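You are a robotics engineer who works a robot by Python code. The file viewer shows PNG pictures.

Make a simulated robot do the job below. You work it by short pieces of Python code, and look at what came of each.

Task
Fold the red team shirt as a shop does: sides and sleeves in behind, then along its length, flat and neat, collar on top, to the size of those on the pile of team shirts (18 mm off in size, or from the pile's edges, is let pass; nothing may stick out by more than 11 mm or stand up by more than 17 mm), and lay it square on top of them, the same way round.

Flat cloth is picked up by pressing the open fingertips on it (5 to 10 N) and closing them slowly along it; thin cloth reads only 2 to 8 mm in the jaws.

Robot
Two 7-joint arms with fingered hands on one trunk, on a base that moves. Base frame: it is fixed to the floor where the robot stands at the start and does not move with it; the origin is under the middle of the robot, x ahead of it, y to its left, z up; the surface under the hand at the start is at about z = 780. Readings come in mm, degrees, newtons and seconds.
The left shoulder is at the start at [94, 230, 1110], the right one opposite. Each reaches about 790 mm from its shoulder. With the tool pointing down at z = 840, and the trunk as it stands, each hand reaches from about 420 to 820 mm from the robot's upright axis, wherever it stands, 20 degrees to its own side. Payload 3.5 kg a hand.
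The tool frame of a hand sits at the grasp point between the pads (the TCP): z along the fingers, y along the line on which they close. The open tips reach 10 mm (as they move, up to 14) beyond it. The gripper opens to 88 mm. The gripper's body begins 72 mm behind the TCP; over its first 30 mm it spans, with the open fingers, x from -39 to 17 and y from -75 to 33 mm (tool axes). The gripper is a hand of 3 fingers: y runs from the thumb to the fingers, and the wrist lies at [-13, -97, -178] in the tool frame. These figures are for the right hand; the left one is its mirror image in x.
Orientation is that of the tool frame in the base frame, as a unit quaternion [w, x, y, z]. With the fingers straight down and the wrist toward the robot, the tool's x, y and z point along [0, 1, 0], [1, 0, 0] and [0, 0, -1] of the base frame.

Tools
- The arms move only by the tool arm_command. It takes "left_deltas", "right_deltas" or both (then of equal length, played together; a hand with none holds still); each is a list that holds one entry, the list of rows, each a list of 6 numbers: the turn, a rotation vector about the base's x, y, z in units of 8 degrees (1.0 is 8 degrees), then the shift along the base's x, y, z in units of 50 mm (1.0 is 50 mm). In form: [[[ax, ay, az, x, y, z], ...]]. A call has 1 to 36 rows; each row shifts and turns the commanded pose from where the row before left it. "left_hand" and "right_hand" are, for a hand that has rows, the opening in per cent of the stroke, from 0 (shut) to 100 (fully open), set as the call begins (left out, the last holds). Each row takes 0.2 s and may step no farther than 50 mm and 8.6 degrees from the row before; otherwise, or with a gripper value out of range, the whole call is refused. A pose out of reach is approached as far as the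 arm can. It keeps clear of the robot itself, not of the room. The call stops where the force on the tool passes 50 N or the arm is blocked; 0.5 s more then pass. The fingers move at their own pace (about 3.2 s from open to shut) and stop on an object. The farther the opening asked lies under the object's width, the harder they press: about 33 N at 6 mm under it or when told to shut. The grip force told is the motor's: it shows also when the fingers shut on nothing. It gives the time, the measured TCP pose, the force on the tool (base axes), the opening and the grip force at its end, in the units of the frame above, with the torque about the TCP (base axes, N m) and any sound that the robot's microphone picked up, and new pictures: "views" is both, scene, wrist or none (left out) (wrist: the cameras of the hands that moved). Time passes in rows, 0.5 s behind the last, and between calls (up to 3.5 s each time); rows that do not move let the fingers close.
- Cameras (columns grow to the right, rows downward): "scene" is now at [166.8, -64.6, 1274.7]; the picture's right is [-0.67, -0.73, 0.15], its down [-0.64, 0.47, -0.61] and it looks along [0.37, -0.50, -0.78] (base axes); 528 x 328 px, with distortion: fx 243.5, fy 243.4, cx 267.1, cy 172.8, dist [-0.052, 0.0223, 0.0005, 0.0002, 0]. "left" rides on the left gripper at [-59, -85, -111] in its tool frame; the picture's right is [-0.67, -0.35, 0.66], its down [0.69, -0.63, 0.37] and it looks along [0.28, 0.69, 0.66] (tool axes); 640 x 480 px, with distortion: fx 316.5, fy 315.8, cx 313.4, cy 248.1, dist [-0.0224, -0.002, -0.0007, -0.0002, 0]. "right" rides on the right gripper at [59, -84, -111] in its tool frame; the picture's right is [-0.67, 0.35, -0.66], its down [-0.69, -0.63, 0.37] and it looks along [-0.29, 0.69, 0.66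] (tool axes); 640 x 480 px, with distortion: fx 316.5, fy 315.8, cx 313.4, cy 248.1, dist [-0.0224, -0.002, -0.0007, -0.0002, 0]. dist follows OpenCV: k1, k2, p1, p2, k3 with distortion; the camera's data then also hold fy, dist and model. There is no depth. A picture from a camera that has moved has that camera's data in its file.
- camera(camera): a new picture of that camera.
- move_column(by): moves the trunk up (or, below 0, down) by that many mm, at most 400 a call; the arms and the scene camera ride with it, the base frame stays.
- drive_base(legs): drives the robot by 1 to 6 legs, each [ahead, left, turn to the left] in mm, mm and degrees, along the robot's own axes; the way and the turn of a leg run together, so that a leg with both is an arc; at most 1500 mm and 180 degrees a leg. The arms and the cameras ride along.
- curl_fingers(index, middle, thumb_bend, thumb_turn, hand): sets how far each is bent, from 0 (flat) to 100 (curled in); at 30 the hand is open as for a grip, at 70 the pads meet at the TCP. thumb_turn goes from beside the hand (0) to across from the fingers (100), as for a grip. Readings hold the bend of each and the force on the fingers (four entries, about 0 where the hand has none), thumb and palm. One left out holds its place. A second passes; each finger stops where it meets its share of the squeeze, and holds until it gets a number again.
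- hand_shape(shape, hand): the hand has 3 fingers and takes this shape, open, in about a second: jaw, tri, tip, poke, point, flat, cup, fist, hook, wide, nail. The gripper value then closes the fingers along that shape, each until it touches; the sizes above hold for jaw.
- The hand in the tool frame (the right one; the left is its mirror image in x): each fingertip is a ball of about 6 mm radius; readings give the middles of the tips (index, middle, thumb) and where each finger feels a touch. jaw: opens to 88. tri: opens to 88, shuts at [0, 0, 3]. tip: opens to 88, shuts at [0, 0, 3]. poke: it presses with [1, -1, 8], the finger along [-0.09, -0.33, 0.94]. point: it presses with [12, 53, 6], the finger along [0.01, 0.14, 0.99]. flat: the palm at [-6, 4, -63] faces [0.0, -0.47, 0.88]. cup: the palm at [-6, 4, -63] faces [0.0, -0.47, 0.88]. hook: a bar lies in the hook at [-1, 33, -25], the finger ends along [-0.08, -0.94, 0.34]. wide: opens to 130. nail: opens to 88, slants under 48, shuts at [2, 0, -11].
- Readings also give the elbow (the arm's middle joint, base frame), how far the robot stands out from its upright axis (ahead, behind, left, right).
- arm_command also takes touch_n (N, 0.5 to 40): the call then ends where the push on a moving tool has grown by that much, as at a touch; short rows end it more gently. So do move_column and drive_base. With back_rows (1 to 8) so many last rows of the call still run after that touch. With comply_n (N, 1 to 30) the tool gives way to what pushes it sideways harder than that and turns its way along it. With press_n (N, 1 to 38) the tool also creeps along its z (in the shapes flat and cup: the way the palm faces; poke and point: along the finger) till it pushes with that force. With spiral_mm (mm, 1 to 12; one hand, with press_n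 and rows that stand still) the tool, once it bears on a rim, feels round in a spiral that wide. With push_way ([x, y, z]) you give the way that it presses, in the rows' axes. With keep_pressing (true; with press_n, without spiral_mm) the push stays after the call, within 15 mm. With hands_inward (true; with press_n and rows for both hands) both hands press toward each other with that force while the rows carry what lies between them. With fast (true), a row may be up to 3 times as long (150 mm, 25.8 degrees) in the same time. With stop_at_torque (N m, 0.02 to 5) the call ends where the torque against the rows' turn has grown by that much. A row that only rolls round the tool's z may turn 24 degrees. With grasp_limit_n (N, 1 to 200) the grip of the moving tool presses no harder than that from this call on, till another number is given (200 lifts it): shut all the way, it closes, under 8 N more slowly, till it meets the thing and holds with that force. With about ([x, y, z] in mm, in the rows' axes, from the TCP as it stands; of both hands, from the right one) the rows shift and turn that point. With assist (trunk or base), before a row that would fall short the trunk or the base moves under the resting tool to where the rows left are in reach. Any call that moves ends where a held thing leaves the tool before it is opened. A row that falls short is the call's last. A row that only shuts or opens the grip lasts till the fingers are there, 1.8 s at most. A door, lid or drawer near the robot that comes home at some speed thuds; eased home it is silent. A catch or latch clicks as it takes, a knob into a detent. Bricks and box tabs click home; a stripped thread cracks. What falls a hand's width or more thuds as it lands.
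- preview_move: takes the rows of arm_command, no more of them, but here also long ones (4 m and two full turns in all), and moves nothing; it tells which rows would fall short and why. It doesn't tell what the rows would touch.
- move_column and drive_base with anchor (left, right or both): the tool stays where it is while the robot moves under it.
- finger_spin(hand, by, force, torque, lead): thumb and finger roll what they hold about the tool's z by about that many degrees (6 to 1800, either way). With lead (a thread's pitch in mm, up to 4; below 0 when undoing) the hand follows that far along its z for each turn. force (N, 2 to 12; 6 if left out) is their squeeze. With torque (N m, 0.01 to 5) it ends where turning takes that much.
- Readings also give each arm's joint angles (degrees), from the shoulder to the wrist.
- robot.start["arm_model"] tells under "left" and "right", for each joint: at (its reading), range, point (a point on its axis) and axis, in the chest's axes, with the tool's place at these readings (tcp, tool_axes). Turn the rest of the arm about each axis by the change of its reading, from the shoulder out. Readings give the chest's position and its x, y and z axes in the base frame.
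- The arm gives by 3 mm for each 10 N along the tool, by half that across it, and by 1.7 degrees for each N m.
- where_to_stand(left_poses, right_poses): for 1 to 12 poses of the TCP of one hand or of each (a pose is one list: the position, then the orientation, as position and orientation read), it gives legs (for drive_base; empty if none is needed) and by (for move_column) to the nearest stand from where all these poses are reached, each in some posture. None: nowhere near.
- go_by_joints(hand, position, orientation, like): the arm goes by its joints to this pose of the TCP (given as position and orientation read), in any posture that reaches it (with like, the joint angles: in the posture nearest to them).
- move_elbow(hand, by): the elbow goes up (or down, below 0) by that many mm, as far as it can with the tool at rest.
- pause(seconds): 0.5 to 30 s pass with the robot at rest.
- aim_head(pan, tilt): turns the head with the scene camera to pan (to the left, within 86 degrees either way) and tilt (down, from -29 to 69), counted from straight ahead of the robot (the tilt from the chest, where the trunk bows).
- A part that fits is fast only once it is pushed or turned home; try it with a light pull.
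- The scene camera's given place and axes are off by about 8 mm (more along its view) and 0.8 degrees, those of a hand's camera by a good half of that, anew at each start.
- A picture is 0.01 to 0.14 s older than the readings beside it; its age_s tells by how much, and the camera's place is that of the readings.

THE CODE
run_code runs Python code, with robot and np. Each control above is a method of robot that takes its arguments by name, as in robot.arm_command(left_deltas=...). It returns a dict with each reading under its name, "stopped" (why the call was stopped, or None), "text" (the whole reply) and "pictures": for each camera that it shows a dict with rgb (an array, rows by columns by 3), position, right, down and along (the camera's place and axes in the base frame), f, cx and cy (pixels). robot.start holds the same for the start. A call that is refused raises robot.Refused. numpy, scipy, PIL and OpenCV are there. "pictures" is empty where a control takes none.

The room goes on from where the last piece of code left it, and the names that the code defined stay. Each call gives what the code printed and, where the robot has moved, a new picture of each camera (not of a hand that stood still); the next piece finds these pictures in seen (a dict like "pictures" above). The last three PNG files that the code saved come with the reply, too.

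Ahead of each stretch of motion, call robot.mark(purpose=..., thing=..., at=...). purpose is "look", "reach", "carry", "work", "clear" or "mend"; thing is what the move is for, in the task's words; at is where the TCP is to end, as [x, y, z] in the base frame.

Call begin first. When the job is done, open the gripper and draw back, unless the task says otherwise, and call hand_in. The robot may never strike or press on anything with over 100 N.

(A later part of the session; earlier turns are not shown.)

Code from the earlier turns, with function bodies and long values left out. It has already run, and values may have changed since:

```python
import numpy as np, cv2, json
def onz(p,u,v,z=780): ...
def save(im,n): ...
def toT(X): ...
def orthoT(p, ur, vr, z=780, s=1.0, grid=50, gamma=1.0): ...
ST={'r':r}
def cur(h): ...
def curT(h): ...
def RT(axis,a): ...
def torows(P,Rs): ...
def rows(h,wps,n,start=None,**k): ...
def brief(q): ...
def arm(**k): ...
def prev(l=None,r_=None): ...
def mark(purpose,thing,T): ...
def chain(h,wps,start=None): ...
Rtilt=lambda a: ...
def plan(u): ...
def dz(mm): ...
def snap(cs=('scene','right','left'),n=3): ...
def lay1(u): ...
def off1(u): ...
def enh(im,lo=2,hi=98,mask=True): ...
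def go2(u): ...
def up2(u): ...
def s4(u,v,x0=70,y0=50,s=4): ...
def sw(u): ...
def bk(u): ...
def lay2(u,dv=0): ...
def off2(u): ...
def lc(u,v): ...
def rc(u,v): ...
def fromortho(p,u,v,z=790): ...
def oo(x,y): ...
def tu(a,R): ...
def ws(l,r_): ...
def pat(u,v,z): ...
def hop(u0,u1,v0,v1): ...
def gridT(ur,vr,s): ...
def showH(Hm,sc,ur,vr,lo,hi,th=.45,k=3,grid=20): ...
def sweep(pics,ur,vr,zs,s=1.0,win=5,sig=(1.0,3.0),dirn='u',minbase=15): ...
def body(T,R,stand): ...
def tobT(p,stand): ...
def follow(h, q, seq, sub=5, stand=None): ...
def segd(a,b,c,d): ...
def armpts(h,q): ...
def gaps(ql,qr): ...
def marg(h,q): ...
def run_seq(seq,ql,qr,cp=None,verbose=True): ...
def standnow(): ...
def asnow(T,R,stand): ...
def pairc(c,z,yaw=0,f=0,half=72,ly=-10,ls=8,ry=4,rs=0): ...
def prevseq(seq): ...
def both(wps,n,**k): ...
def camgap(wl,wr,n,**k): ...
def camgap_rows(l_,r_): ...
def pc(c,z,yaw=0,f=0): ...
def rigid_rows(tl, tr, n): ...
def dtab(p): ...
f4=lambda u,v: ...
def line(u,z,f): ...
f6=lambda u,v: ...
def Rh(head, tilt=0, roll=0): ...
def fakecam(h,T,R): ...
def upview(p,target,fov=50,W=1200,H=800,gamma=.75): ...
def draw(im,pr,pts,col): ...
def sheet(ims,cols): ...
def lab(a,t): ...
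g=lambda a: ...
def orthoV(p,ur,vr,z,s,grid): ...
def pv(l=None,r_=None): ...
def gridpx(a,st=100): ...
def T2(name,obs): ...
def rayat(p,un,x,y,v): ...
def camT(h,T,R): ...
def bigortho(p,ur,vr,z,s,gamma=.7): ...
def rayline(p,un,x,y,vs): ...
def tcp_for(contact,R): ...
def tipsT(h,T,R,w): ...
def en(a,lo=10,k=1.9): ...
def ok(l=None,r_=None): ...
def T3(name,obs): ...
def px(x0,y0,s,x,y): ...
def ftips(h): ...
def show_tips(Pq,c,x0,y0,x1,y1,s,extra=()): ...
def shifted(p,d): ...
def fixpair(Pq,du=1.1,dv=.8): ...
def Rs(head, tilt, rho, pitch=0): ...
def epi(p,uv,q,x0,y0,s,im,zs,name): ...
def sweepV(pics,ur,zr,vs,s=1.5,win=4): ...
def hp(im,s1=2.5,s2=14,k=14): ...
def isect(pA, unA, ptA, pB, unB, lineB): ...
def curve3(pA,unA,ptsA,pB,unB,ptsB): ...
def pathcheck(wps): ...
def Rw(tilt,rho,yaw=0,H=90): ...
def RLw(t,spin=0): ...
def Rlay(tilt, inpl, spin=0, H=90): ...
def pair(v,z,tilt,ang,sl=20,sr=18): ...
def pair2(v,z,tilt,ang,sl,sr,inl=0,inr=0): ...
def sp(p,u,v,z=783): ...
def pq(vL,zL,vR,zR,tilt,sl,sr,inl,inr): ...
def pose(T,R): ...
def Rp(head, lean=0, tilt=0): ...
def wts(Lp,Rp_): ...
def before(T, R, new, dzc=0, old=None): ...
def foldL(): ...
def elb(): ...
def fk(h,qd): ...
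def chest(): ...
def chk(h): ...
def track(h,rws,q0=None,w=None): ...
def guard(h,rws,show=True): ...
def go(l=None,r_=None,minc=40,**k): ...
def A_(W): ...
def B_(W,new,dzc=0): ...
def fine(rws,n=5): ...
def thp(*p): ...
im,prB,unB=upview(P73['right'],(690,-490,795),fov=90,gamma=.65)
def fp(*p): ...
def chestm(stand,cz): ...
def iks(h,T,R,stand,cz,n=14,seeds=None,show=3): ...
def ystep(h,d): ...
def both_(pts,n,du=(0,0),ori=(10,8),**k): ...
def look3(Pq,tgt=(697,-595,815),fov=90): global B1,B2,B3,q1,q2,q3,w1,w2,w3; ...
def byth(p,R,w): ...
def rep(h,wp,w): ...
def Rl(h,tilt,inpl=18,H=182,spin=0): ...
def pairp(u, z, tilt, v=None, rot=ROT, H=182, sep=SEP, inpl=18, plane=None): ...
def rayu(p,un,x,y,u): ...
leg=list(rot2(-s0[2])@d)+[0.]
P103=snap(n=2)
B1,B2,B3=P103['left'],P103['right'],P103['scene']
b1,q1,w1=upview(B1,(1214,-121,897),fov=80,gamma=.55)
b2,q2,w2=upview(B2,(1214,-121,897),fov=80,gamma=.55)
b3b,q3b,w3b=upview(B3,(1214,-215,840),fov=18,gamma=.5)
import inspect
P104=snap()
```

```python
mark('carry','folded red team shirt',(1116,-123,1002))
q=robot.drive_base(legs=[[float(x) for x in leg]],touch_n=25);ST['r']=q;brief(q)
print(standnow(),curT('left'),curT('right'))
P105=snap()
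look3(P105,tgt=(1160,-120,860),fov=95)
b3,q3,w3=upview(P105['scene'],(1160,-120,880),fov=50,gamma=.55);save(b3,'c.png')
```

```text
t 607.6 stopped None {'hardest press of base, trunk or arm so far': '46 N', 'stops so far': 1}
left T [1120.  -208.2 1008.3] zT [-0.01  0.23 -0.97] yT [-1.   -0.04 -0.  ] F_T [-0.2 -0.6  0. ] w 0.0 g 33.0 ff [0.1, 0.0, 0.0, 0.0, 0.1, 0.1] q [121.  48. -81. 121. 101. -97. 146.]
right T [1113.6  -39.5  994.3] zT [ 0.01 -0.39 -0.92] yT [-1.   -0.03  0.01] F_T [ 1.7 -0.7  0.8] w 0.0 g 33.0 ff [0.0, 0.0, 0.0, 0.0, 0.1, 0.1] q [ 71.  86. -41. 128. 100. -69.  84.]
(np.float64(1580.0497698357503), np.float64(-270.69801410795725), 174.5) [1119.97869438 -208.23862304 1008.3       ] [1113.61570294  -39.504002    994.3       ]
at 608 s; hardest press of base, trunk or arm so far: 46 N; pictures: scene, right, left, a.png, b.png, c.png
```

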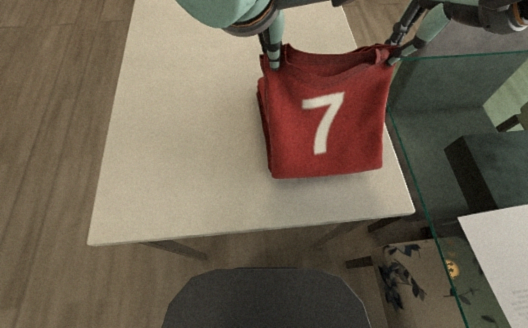

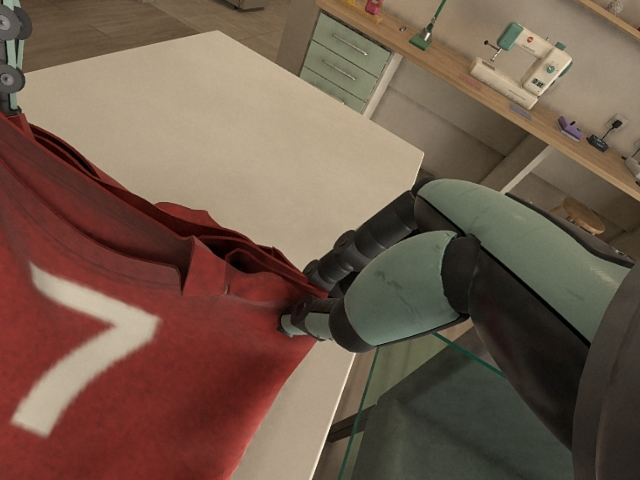

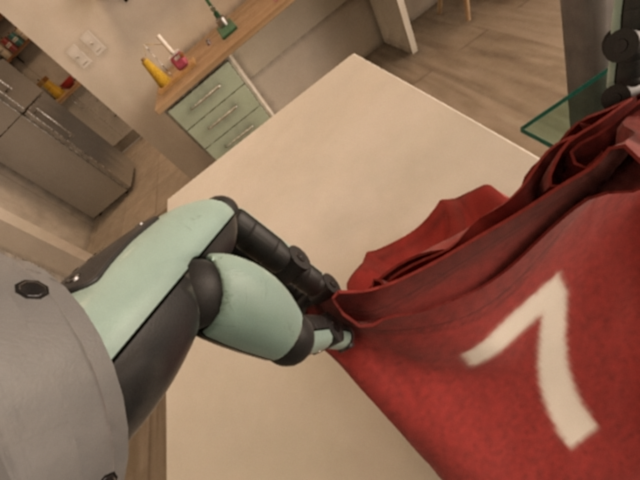

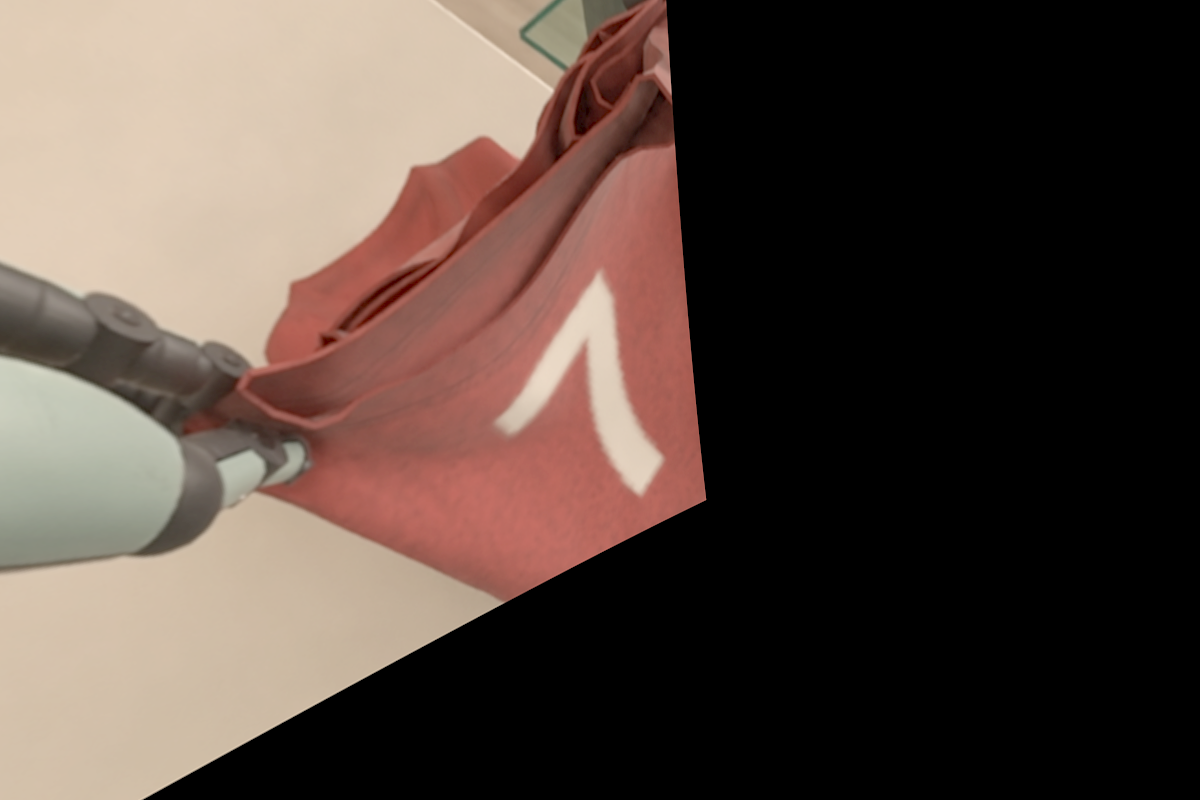

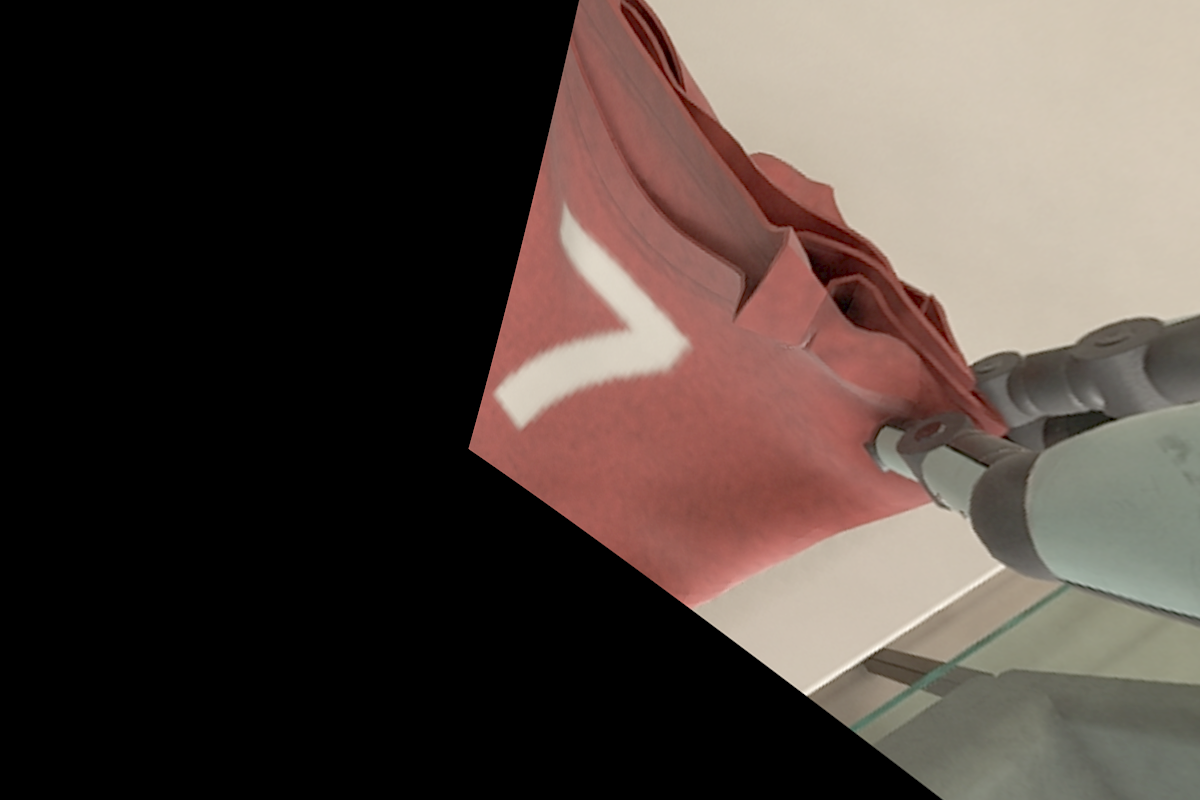

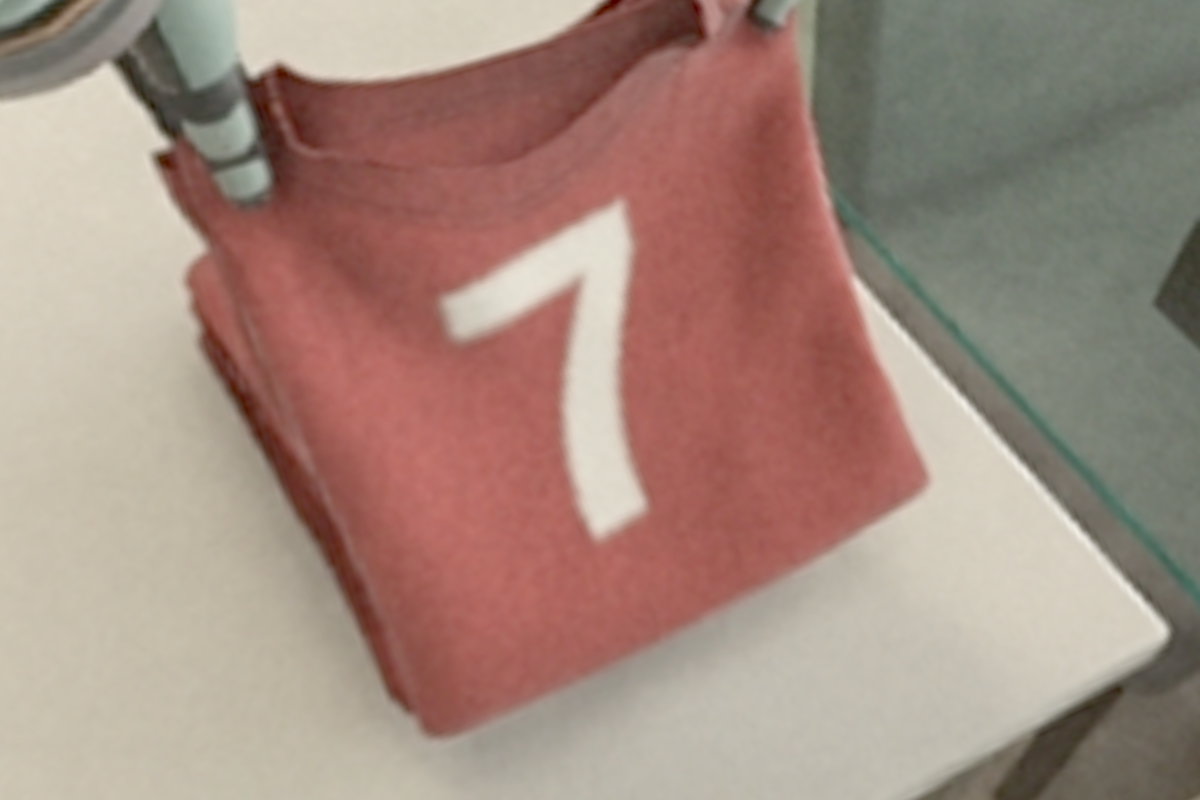

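```python
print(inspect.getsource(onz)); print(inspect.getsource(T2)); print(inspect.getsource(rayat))
B3=P105['scene']
print('cam',toT(B3['position']).round())
for nm,px in dict(Lfold=(432,738),Rfold=(930,484),mid=(690,620),tablecorner=(1168,632),pileLcorner=(392,700),pileLsh=(188,283)).items():
    print(nm,[ (z,np.round(onz(B3,w3(*px),z)[:2]).tolist()) for z in (779,800,825,837,850)])
im=orthoT(B3,(900,1320),(-330,70),z=840,s=2.2,gamma=.6);save(im,'a.png')
```

```text
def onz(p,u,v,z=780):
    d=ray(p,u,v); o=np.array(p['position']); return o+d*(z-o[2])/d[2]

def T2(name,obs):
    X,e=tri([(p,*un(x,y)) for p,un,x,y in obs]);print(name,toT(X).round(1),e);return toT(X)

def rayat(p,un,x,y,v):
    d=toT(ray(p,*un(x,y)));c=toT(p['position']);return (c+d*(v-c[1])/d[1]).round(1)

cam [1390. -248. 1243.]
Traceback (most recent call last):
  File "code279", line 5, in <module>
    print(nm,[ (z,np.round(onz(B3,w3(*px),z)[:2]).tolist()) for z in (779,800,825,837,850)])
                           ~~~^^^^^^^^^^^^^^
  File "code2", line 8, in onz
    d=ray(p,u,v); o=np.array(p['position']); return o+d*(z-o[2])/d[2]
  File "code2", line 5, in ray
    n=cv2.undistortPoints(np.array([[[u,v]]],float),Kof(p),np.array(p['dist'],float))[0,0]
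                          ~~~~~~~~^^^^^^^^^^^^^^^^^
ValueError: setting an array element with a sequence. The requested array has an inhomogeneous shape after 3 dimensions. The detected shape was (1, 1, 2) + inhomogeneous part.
at 608 s; hardest press of base, trunk or arm so far: 46 N; pictures: none, as the robot has not moved
```

```python
def oz(p,un,x,y,z): return toT(onz(p,*un(x,y),z))
for nm,px in dict(Lfold=(432,738),Rfold=(930,484),mid=(690,620),tablecorner=(1168,632),pileLcorner=(392,700),pileLsh=(188,283)).items():
    print(nm,[ (z,np.round(oz(B3,w3,*px,z)[:2]).tolist()) for z in (779,800,825,837,850)])
im=orthoT(B3,(900,1320),(-330,70),z=840,s=2.2,gamma=.6);save(im,'a.png')
```

```text
Lfold [(779, [1202.0, -215.0]), (800, [1211.0, -217.0]), (825, [1221.0, -218.0]), (837, [1226.0, -219.0]), (850, [1231.0, -220.0])]
Rfold [(779, [1203.0, 17.0]), (800, [1211.0, 5.0]), (825, [1221.0, -9.0]), (837, [1226.0, -16.0]), (850, [1231.0, -24.0])]
mid [(779, [1207.0, -106.0]), (800, [1216.0, -112.0]), (825, [1226.0, -120.0]), (837, [1230.0, -123.0]), (850, [1235.0, -127.0])]
tablecorner [(779, [1303.0, 56.0]), (800, [1307.0, 43.0]), (825, [1312.0, 26.0]), (837, [1314.0, 18.0]), (850, [1317.0, 10.0])]
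pileLcorner [(779, [1181.0, -222.0]), (800, [1190.0, -223.0]), (825, [1202.0, -225.0]), (837, [1207.0, -225.0]), (850, [1213.0, -226.0])]
pileLsh [(779, [940.0, -223.0]), (800, [961.0, -224.0]), (825, [985.0, -225.0]), (837, [997.0, -226.0]), (850, [1009.0, -227.0])]
at 608 s; hardest press of base, trunk or arm so far: 46 N; pictures: a.png
```

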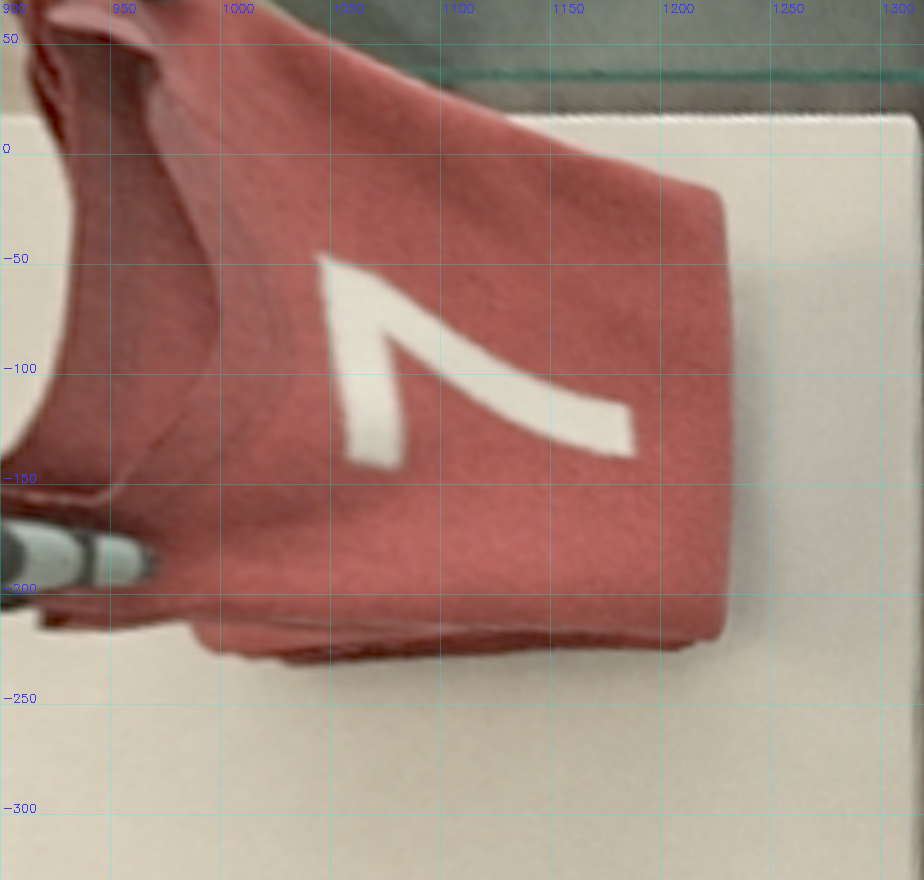

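```python
W1=pairp(1075,962,-16,v=-125,plane=-42)
W2=pairp(1033,902,-38,v=-126,plane=-68)
W3=pairp(1005,860,-50,v=-126.5,plane=-88)
for Wp in (W1,W2,W3):
    rep('left',Wp[0],0);rep('right',Wp[1],0)
l=rows('left',[W1[0],W2[0]],14);r_=rows('right',[W1[1],W2[1]],14)
print(ok(l,r_),guard('left',l),guard('right',r_),camgap_rows(l,r_).min())
l2=rows('left',[W1[0],W2[0],W3[0]],20);r2=rows('right',[W1[1],W2[1],W3[1]],20)
print(ok(l2,r2),guard('left',l2),guard('right',r2),camgap_rows(l2,r2).min())
```

```text
left TCP [1073. -210.  967.] tips [[1068.0, -204.0, 963.0], [1070.0, -218.0, 960.0], [1081.0, -209.0, 967.0]] cam [1120. -177. 1107.]
right TCP [1077.  -40.  957.] tips [[1071.0, -46.0, 954.0], [1072.0, -33.0, 949.0], [1084.0, -41.0, 957.0]] cam [1123.  -51. 1100.]
left TCP [1030. -211.  904.] tips [[1026.0, -205.0, 899.0], [1029.0, -219.0, 896.0], [1036.0, -210.0, 907.0]] cam [1020. -180. 1052.]
right TCP [1036.  -41.  900.] tips [[1033.0, -47.0, 894.0], [1036.0, -34.0, 890.0], [1043.0, -42.0, 902.0]] cam [1026.  -54. 1050.]
left TCP [1001. -211.  860.] tips [[999.0, -206.0, 854.0], [1002.0, -219.0, 852.0], [1007.0, -211.0, 864.0]] cam [ 961. -181. 1003.]
right TCP [1009.  -42.  860.] tips [[1006.0, -48.0, 854.0], [1010.0, -35.0, 851.0], [1015.0, -42.0, 864.0]] cam [ 967.  -55. 1005.]
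left elbow clearance 255 end elbow [1154. -514. 1108.] q [101.  37. -77.  75. 127. -93. 102.]
right elbow clearance 222 end elbow [1270.  165. 1071.] q [  84.   56.  -60.   78.  131. -101.   75.]
True 255.3304664636994 221.81127058688094 126.0
left elbow clearance 209 end elbow [1156. -456. 1069.] q [  97.   24.  -75.   45.  138. -103.   89.]
right elbow clearance 198 end elbow [1229.   96. 1054.] q [  88.   41.  -65.   48.  140. -114.   69.]
True 208.51272304584086 197.59879287152307 126.0
at 608 s; hardest press of base, trunk or arm so far: 46 N; pictures: scene
```

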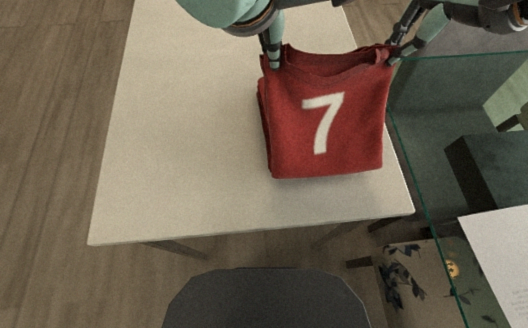

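```python
mark('carry','folded red team shirt',(1033,-126,902))
q=go(l,r_)
P106=snap()
look3(P106,tgt=(1060,-125,860),fov=95)
im=orthoT(P106['scene'],(900,1320),(-330,70),z=845,s=2.2,gamma=.6);save(im,'c.png')
```

```text
left elbow clearance 255 end elbow [1154. -514. 1108.] q [101.  37. -77.  75. 127. -93. 102.]
right elbow clearance 222 end elbow [1270.  165. 1071.] q [  84.   56.  -60.   78.  131. -101.   75.]
t 611.3 stopped None {"left joints allow a turn about the tool's z of": [110.0, -50.0], "right joints allow a turn about the tool's z of": [70.0, -80.0], 'hardest press of base, trunk or arm so far': '46 N', 'stops so far': 1}
left T [1028.6 -211.1  903.9] zT [ 0.59  0.25 -0.77] yT [-0.79 -0.03 -0.61] F_T [1.  1.9 0.1] w 0.0 g 33.4 ff [0.1, 0.0, 0.0, 0.0, 0.1, 0.0] q [102.  37. -77.  75. 126. -93. 102.]
right T [1034.9  -41.7  899.2] zT [ 0.58 -0.37 -0.73] yT [-0.79 -0.03 -0.62] F_T [ 1.  -0.9  3.3] w 0.0 g 33.1 ff [0.0, 0.0, 0.1, 0.0, 0.0, 0.1] q [  84.   57.  -60.   78.  131. -100.   75.]
elbows L [1155. -513. 1111.] R [1271.  166. 1072.]
at 613 s; hardest press of base, trunk or arm so far: 46 N; pictures: scene, right, left, a.png, b.png, c.png
```

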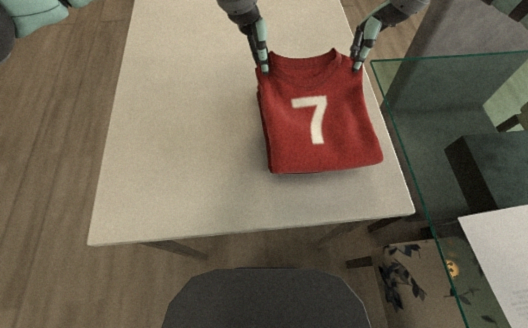

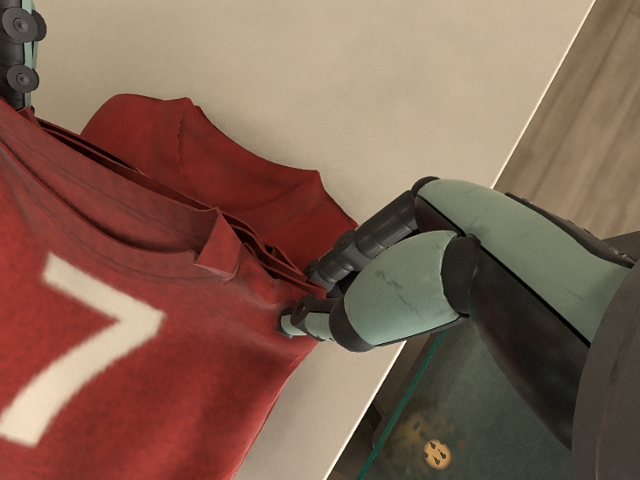

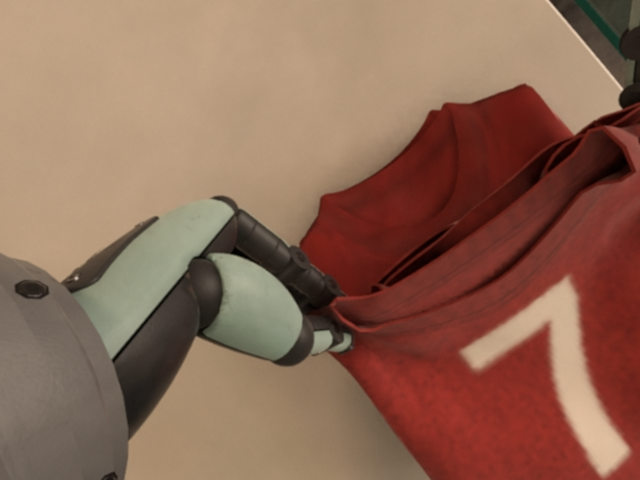

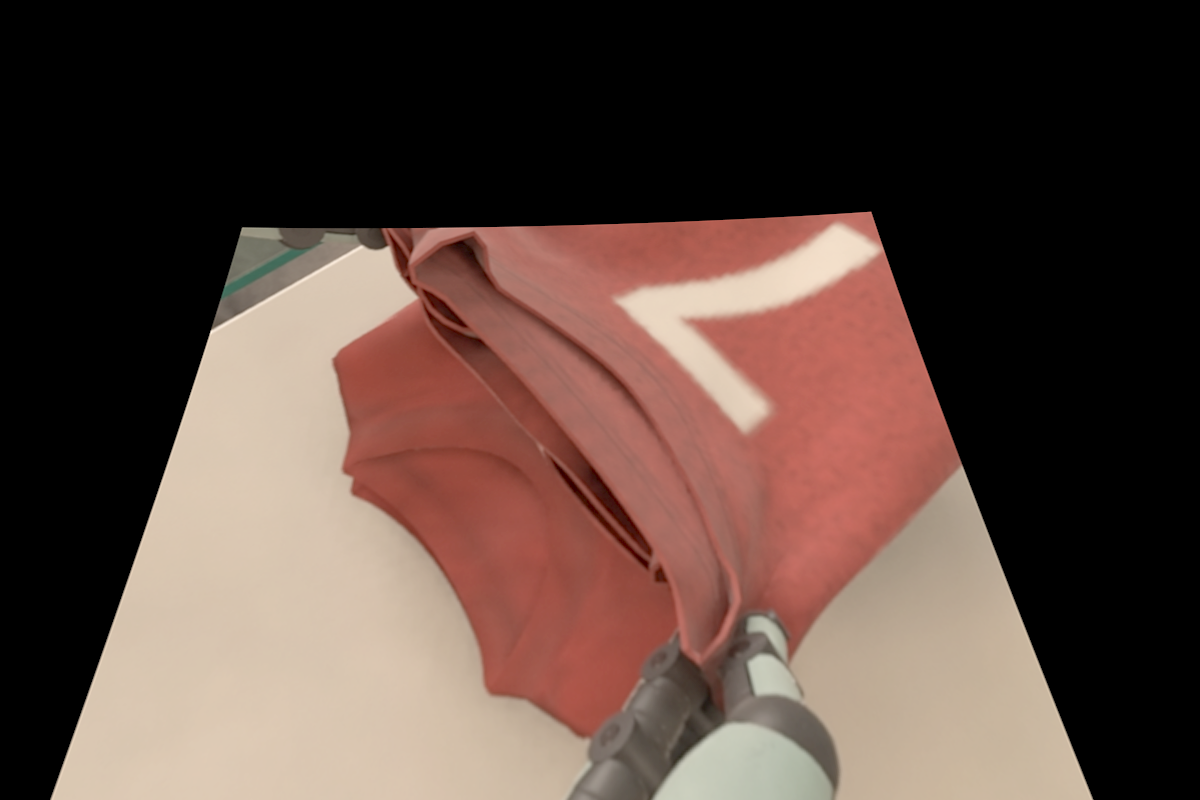

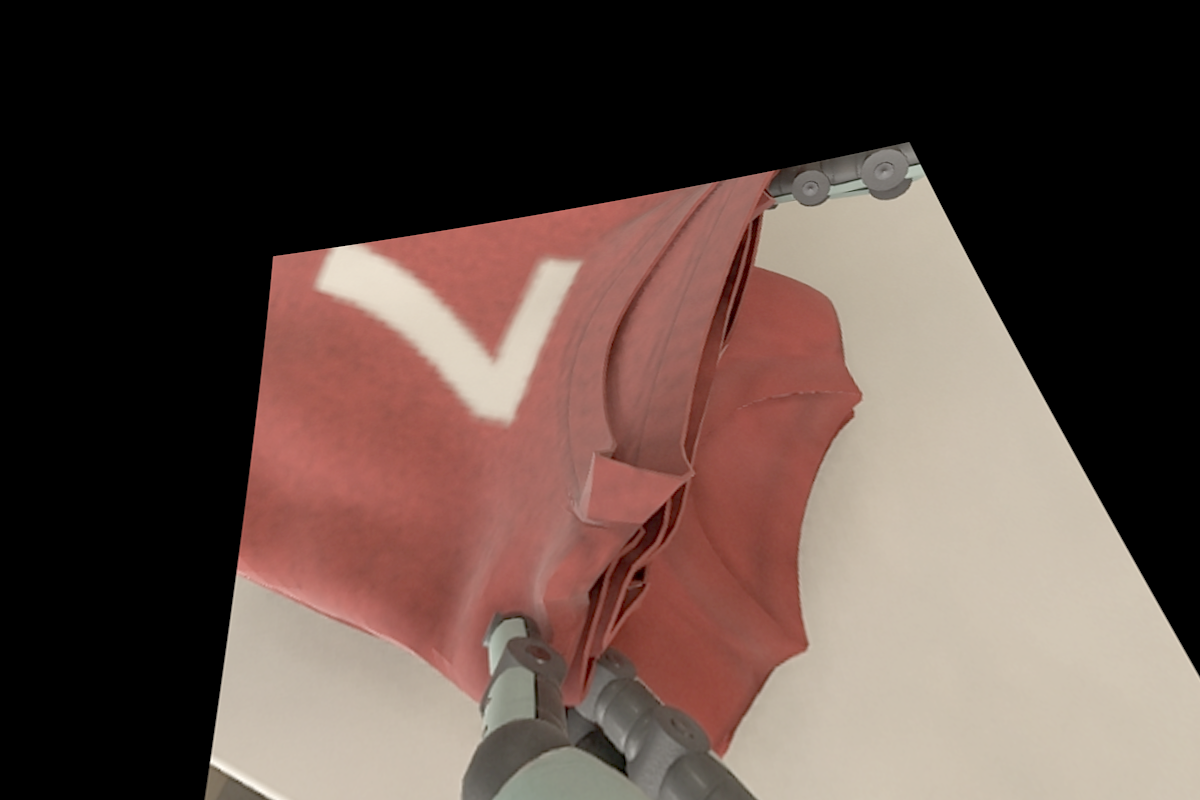

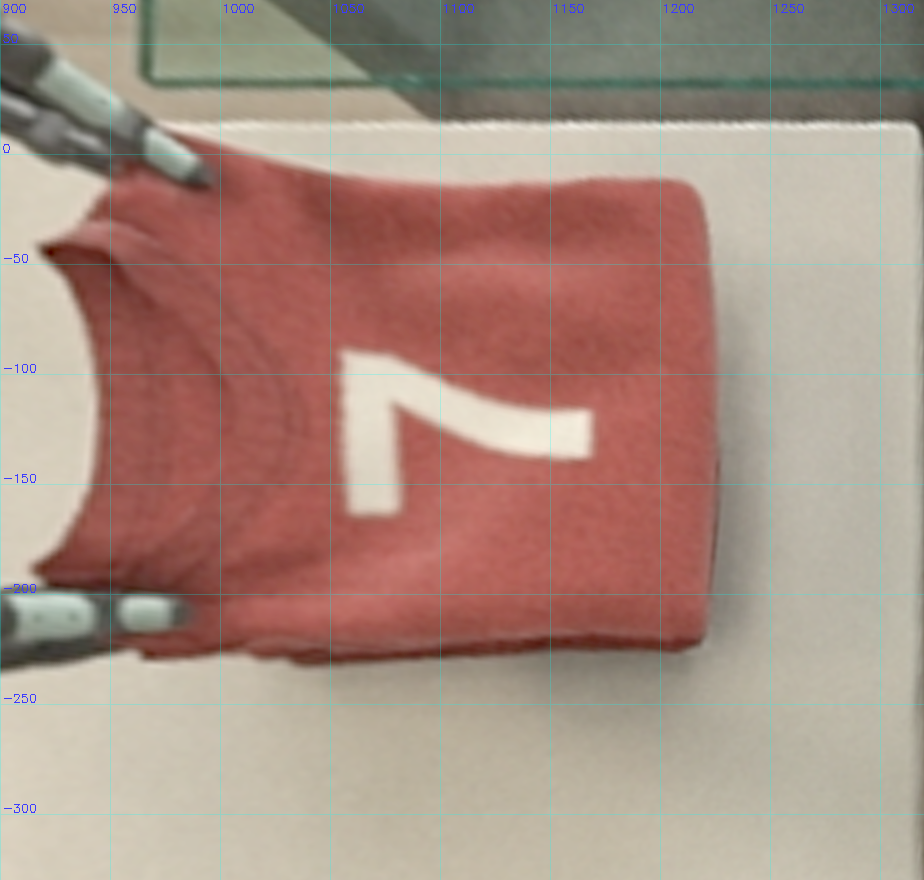

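```python
B3=P106['scene']
pt=T2('pile Rtip',[(B1,w1,343,469),(B2,w2,807,649)])
pt=T2('pile Ltip',[(B1,w1,489,692),(B2,w2,862,397)])
pt=T2('pack Rtip',[(B1,w1,410,266),(B2,w2,694,473)])
pt=T2('7 corner',[(B1,w1,613,301),(B2,w2,513,424)])
pt=T2('7 top-left',[(B1,w1,748,434),(B2,w2,583,261)])
pt=T2('7 foot a',[(B1,w1,839,222),(B2,w2,315,288)])
b3,q3,w3=upview(B3,(1100,-125,860),fov=36,gamma=.55);save(b3,'c.png')
save(en(P106['left']['rgb'],2) if False else cv2.resize(((P106['left']['rgb']/255.)**.55*255).astype(np.uint8),None,fx=2,fy=2,interpolation=cv2.INTER_CUBIC),'a.png')
save(cv2.resize(((P106['right']['rgb']/255.)**.55*255).astype(np.uint8),None,fx=2,fy=2,interpolation=cv2.INTER_CUBIC),'b.png')
```

```text
pile Rtip [957.8 -76.5 829.8] [0.9, 0.9]
pile Ltip [ 960.7 -186.1  824.4] [1.0, 1.0]
pack Rtip [1024.4  -87.8  939.1] [1.7, 1.7]
7 corner [1082.8  -99.8  875.1] [1.8, 1.8]
7 top-left [1088.9 -170.2  875.4] [2.4, 2.4]
7 foot a [1184.7 -122.7  865.8] [2.5, 2.5]
at 613 s; hardest press of base, trunk or arm so far: 46 N; pictures: c.png, a.png, b.png
```

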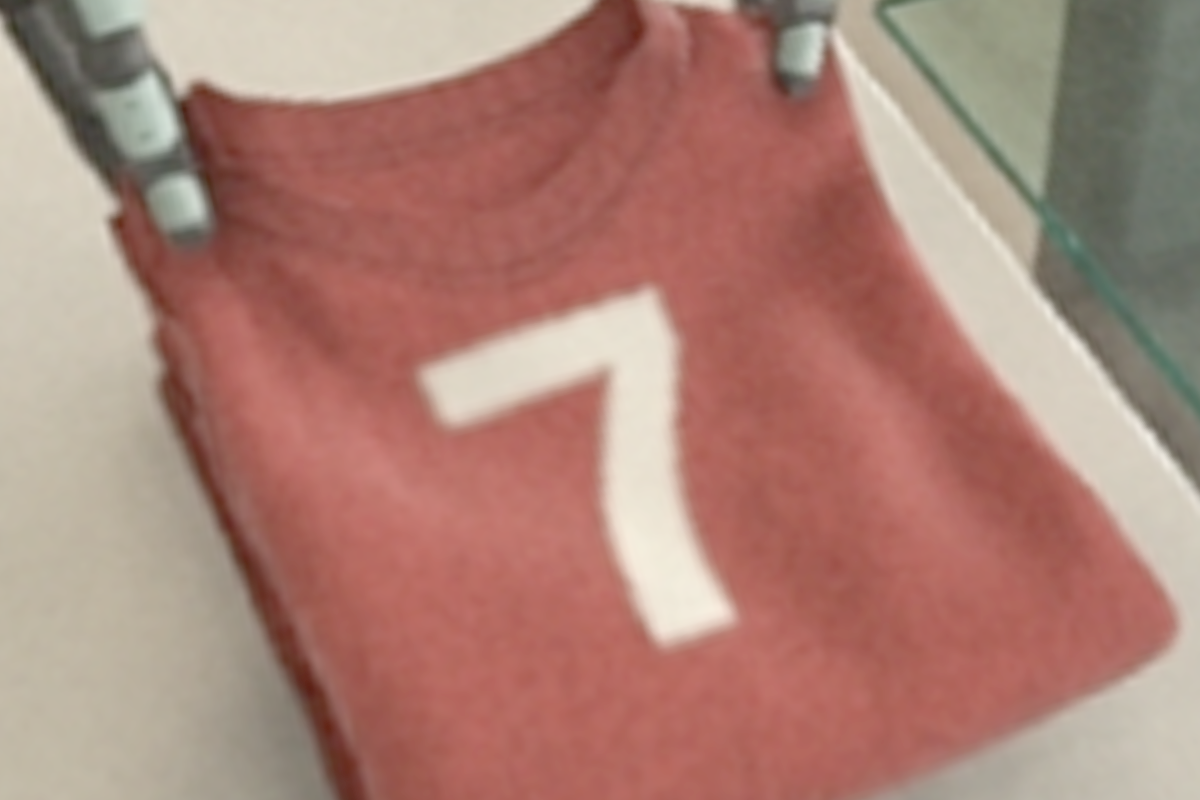

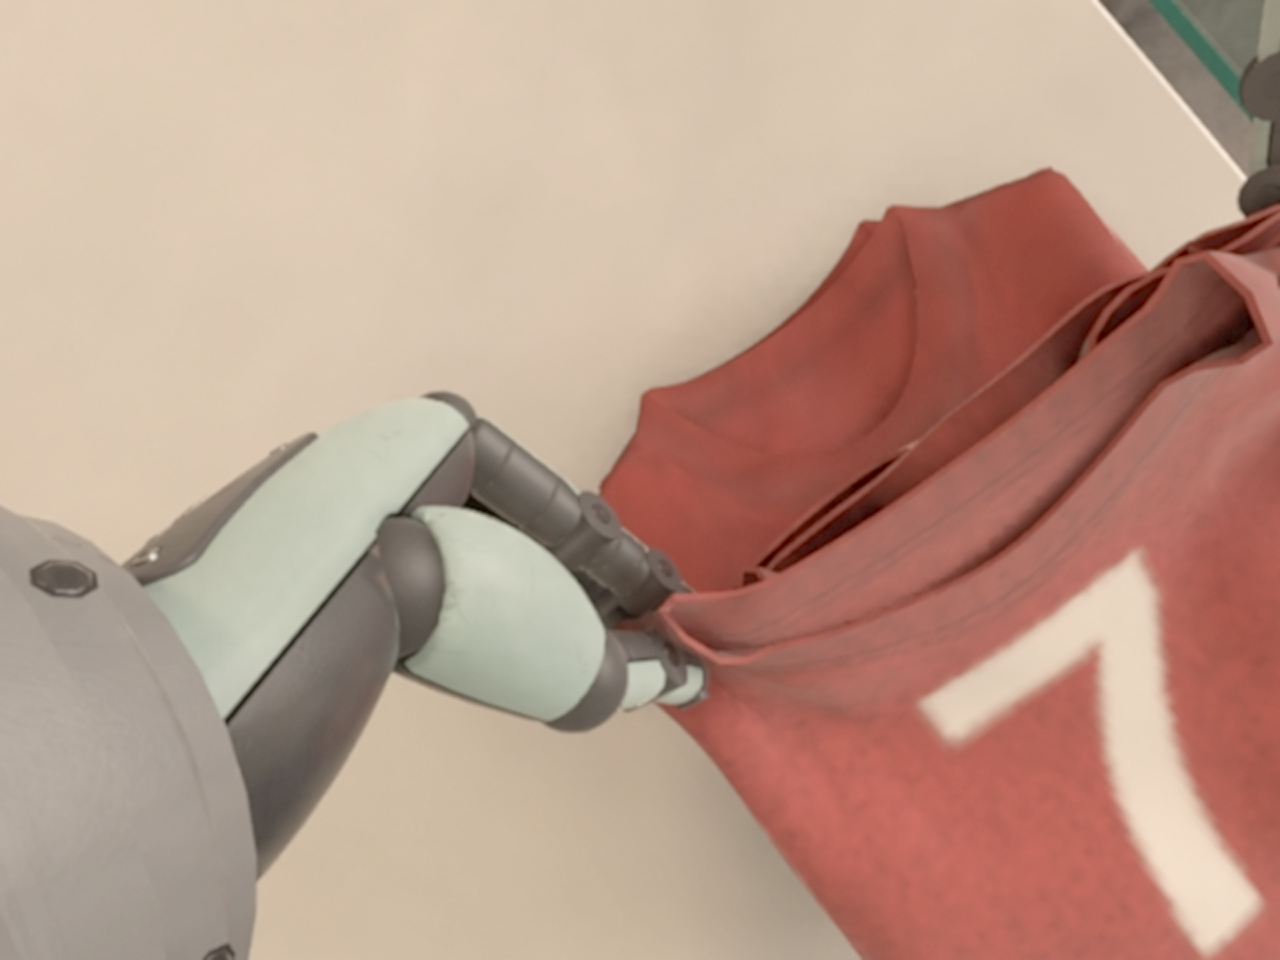

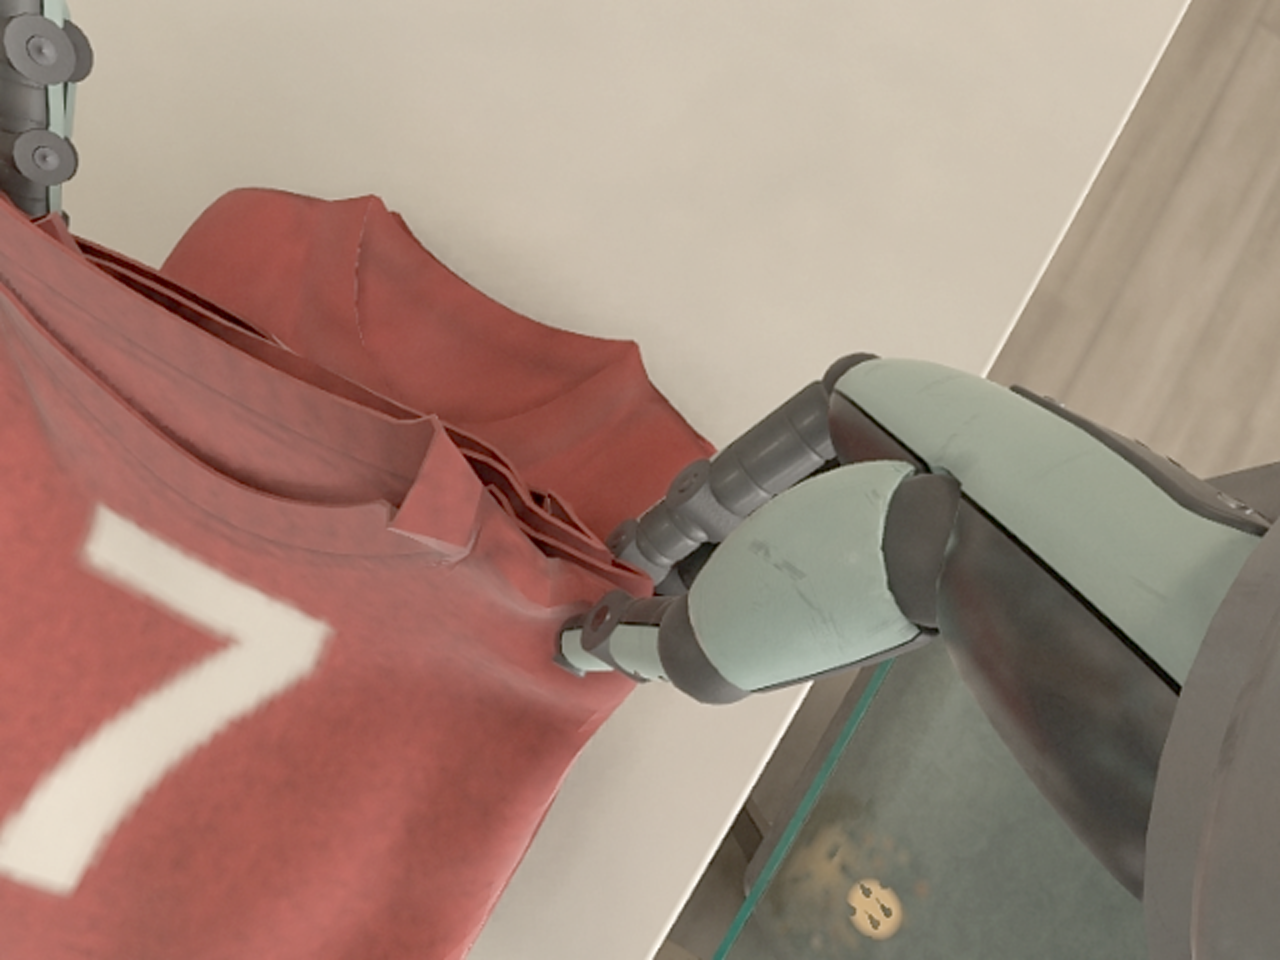

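```python
W1=pairp(1011,892,-45,v=-126,plane=-76)
W2=pairp(1002,861,-50,v=-126,plane=-88)
l=rows('left',[W1[0],W2[0]],12);r_=rows('right',[W1[1],W2[1]],12)
mark('carry','folded red team shirt',(1002,-126,861))
q=go(l,r_,touch_n=8)
P107=snap()
def big(p,name,g=.55): save(cv2.resize(((p['rgb']/255.)**g*255).astype(np.uint8),None,fx=2,fy=2,interpolation=cv2.INTER_CUBIC),name)
big(P107['left'],'a.png');big(P107['right'],'b.png')
im=orthoT(P107['scene'],(900,1320),(-330,70),z=855,s=2.2,gamma=.6);save(im,'c.png')
```

```text
left elbow clearance 210 end elbow [1154. -454. 1070.] q [  98.   24.  -76.   44.  138. -103.   88.]
right elbow clearance 198 end elbow [1226.   94. 1055.] q [  88.   41.  -65.   47.  140. -114.   69.]
t 616.9 stopped None {"left joints allow a turn about the tool's z of": [70.0, -20.0], "right joints allow a turn about the tool's z of": [40.0, -50.0], 'hardest press of base, trunk or arm so far': '46 N', 'stops so far': 1}
left T [ 998.7 -211.6  861.7] zT [ 0.74  0.26 -0.62] yT [-0.64 -0.02 -0.77] F_T [ 0.3  2.7 -0.1] w 0.0 g 32.8 ff [0.0, 0.0, 0.0, 0.0, 0.1, 0.0] q [  98.   24.  -75.   44.  138. -104.   89.]
right T [1005.4  -41.1  860.4] zT [ 0.72 -0.35 -0.6 ] yT [-0.64 -0.02 -0.77] F_T [ 1.6 -1.6  2.8] w 0.0 g 33.6 ff [0.0, 0.1, 0.0, 0.0, 0.0, 0.0] q [  88.   41.  -65.   47.  140. -114.   69.]
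elbows L [1157. -455. 1071.] R [1228.   94. 1055.]
at 619 s; hardest press of base, trunk or arm so far: 46 N; pictures: scene, right, left, a.png, b.png, c.png
```

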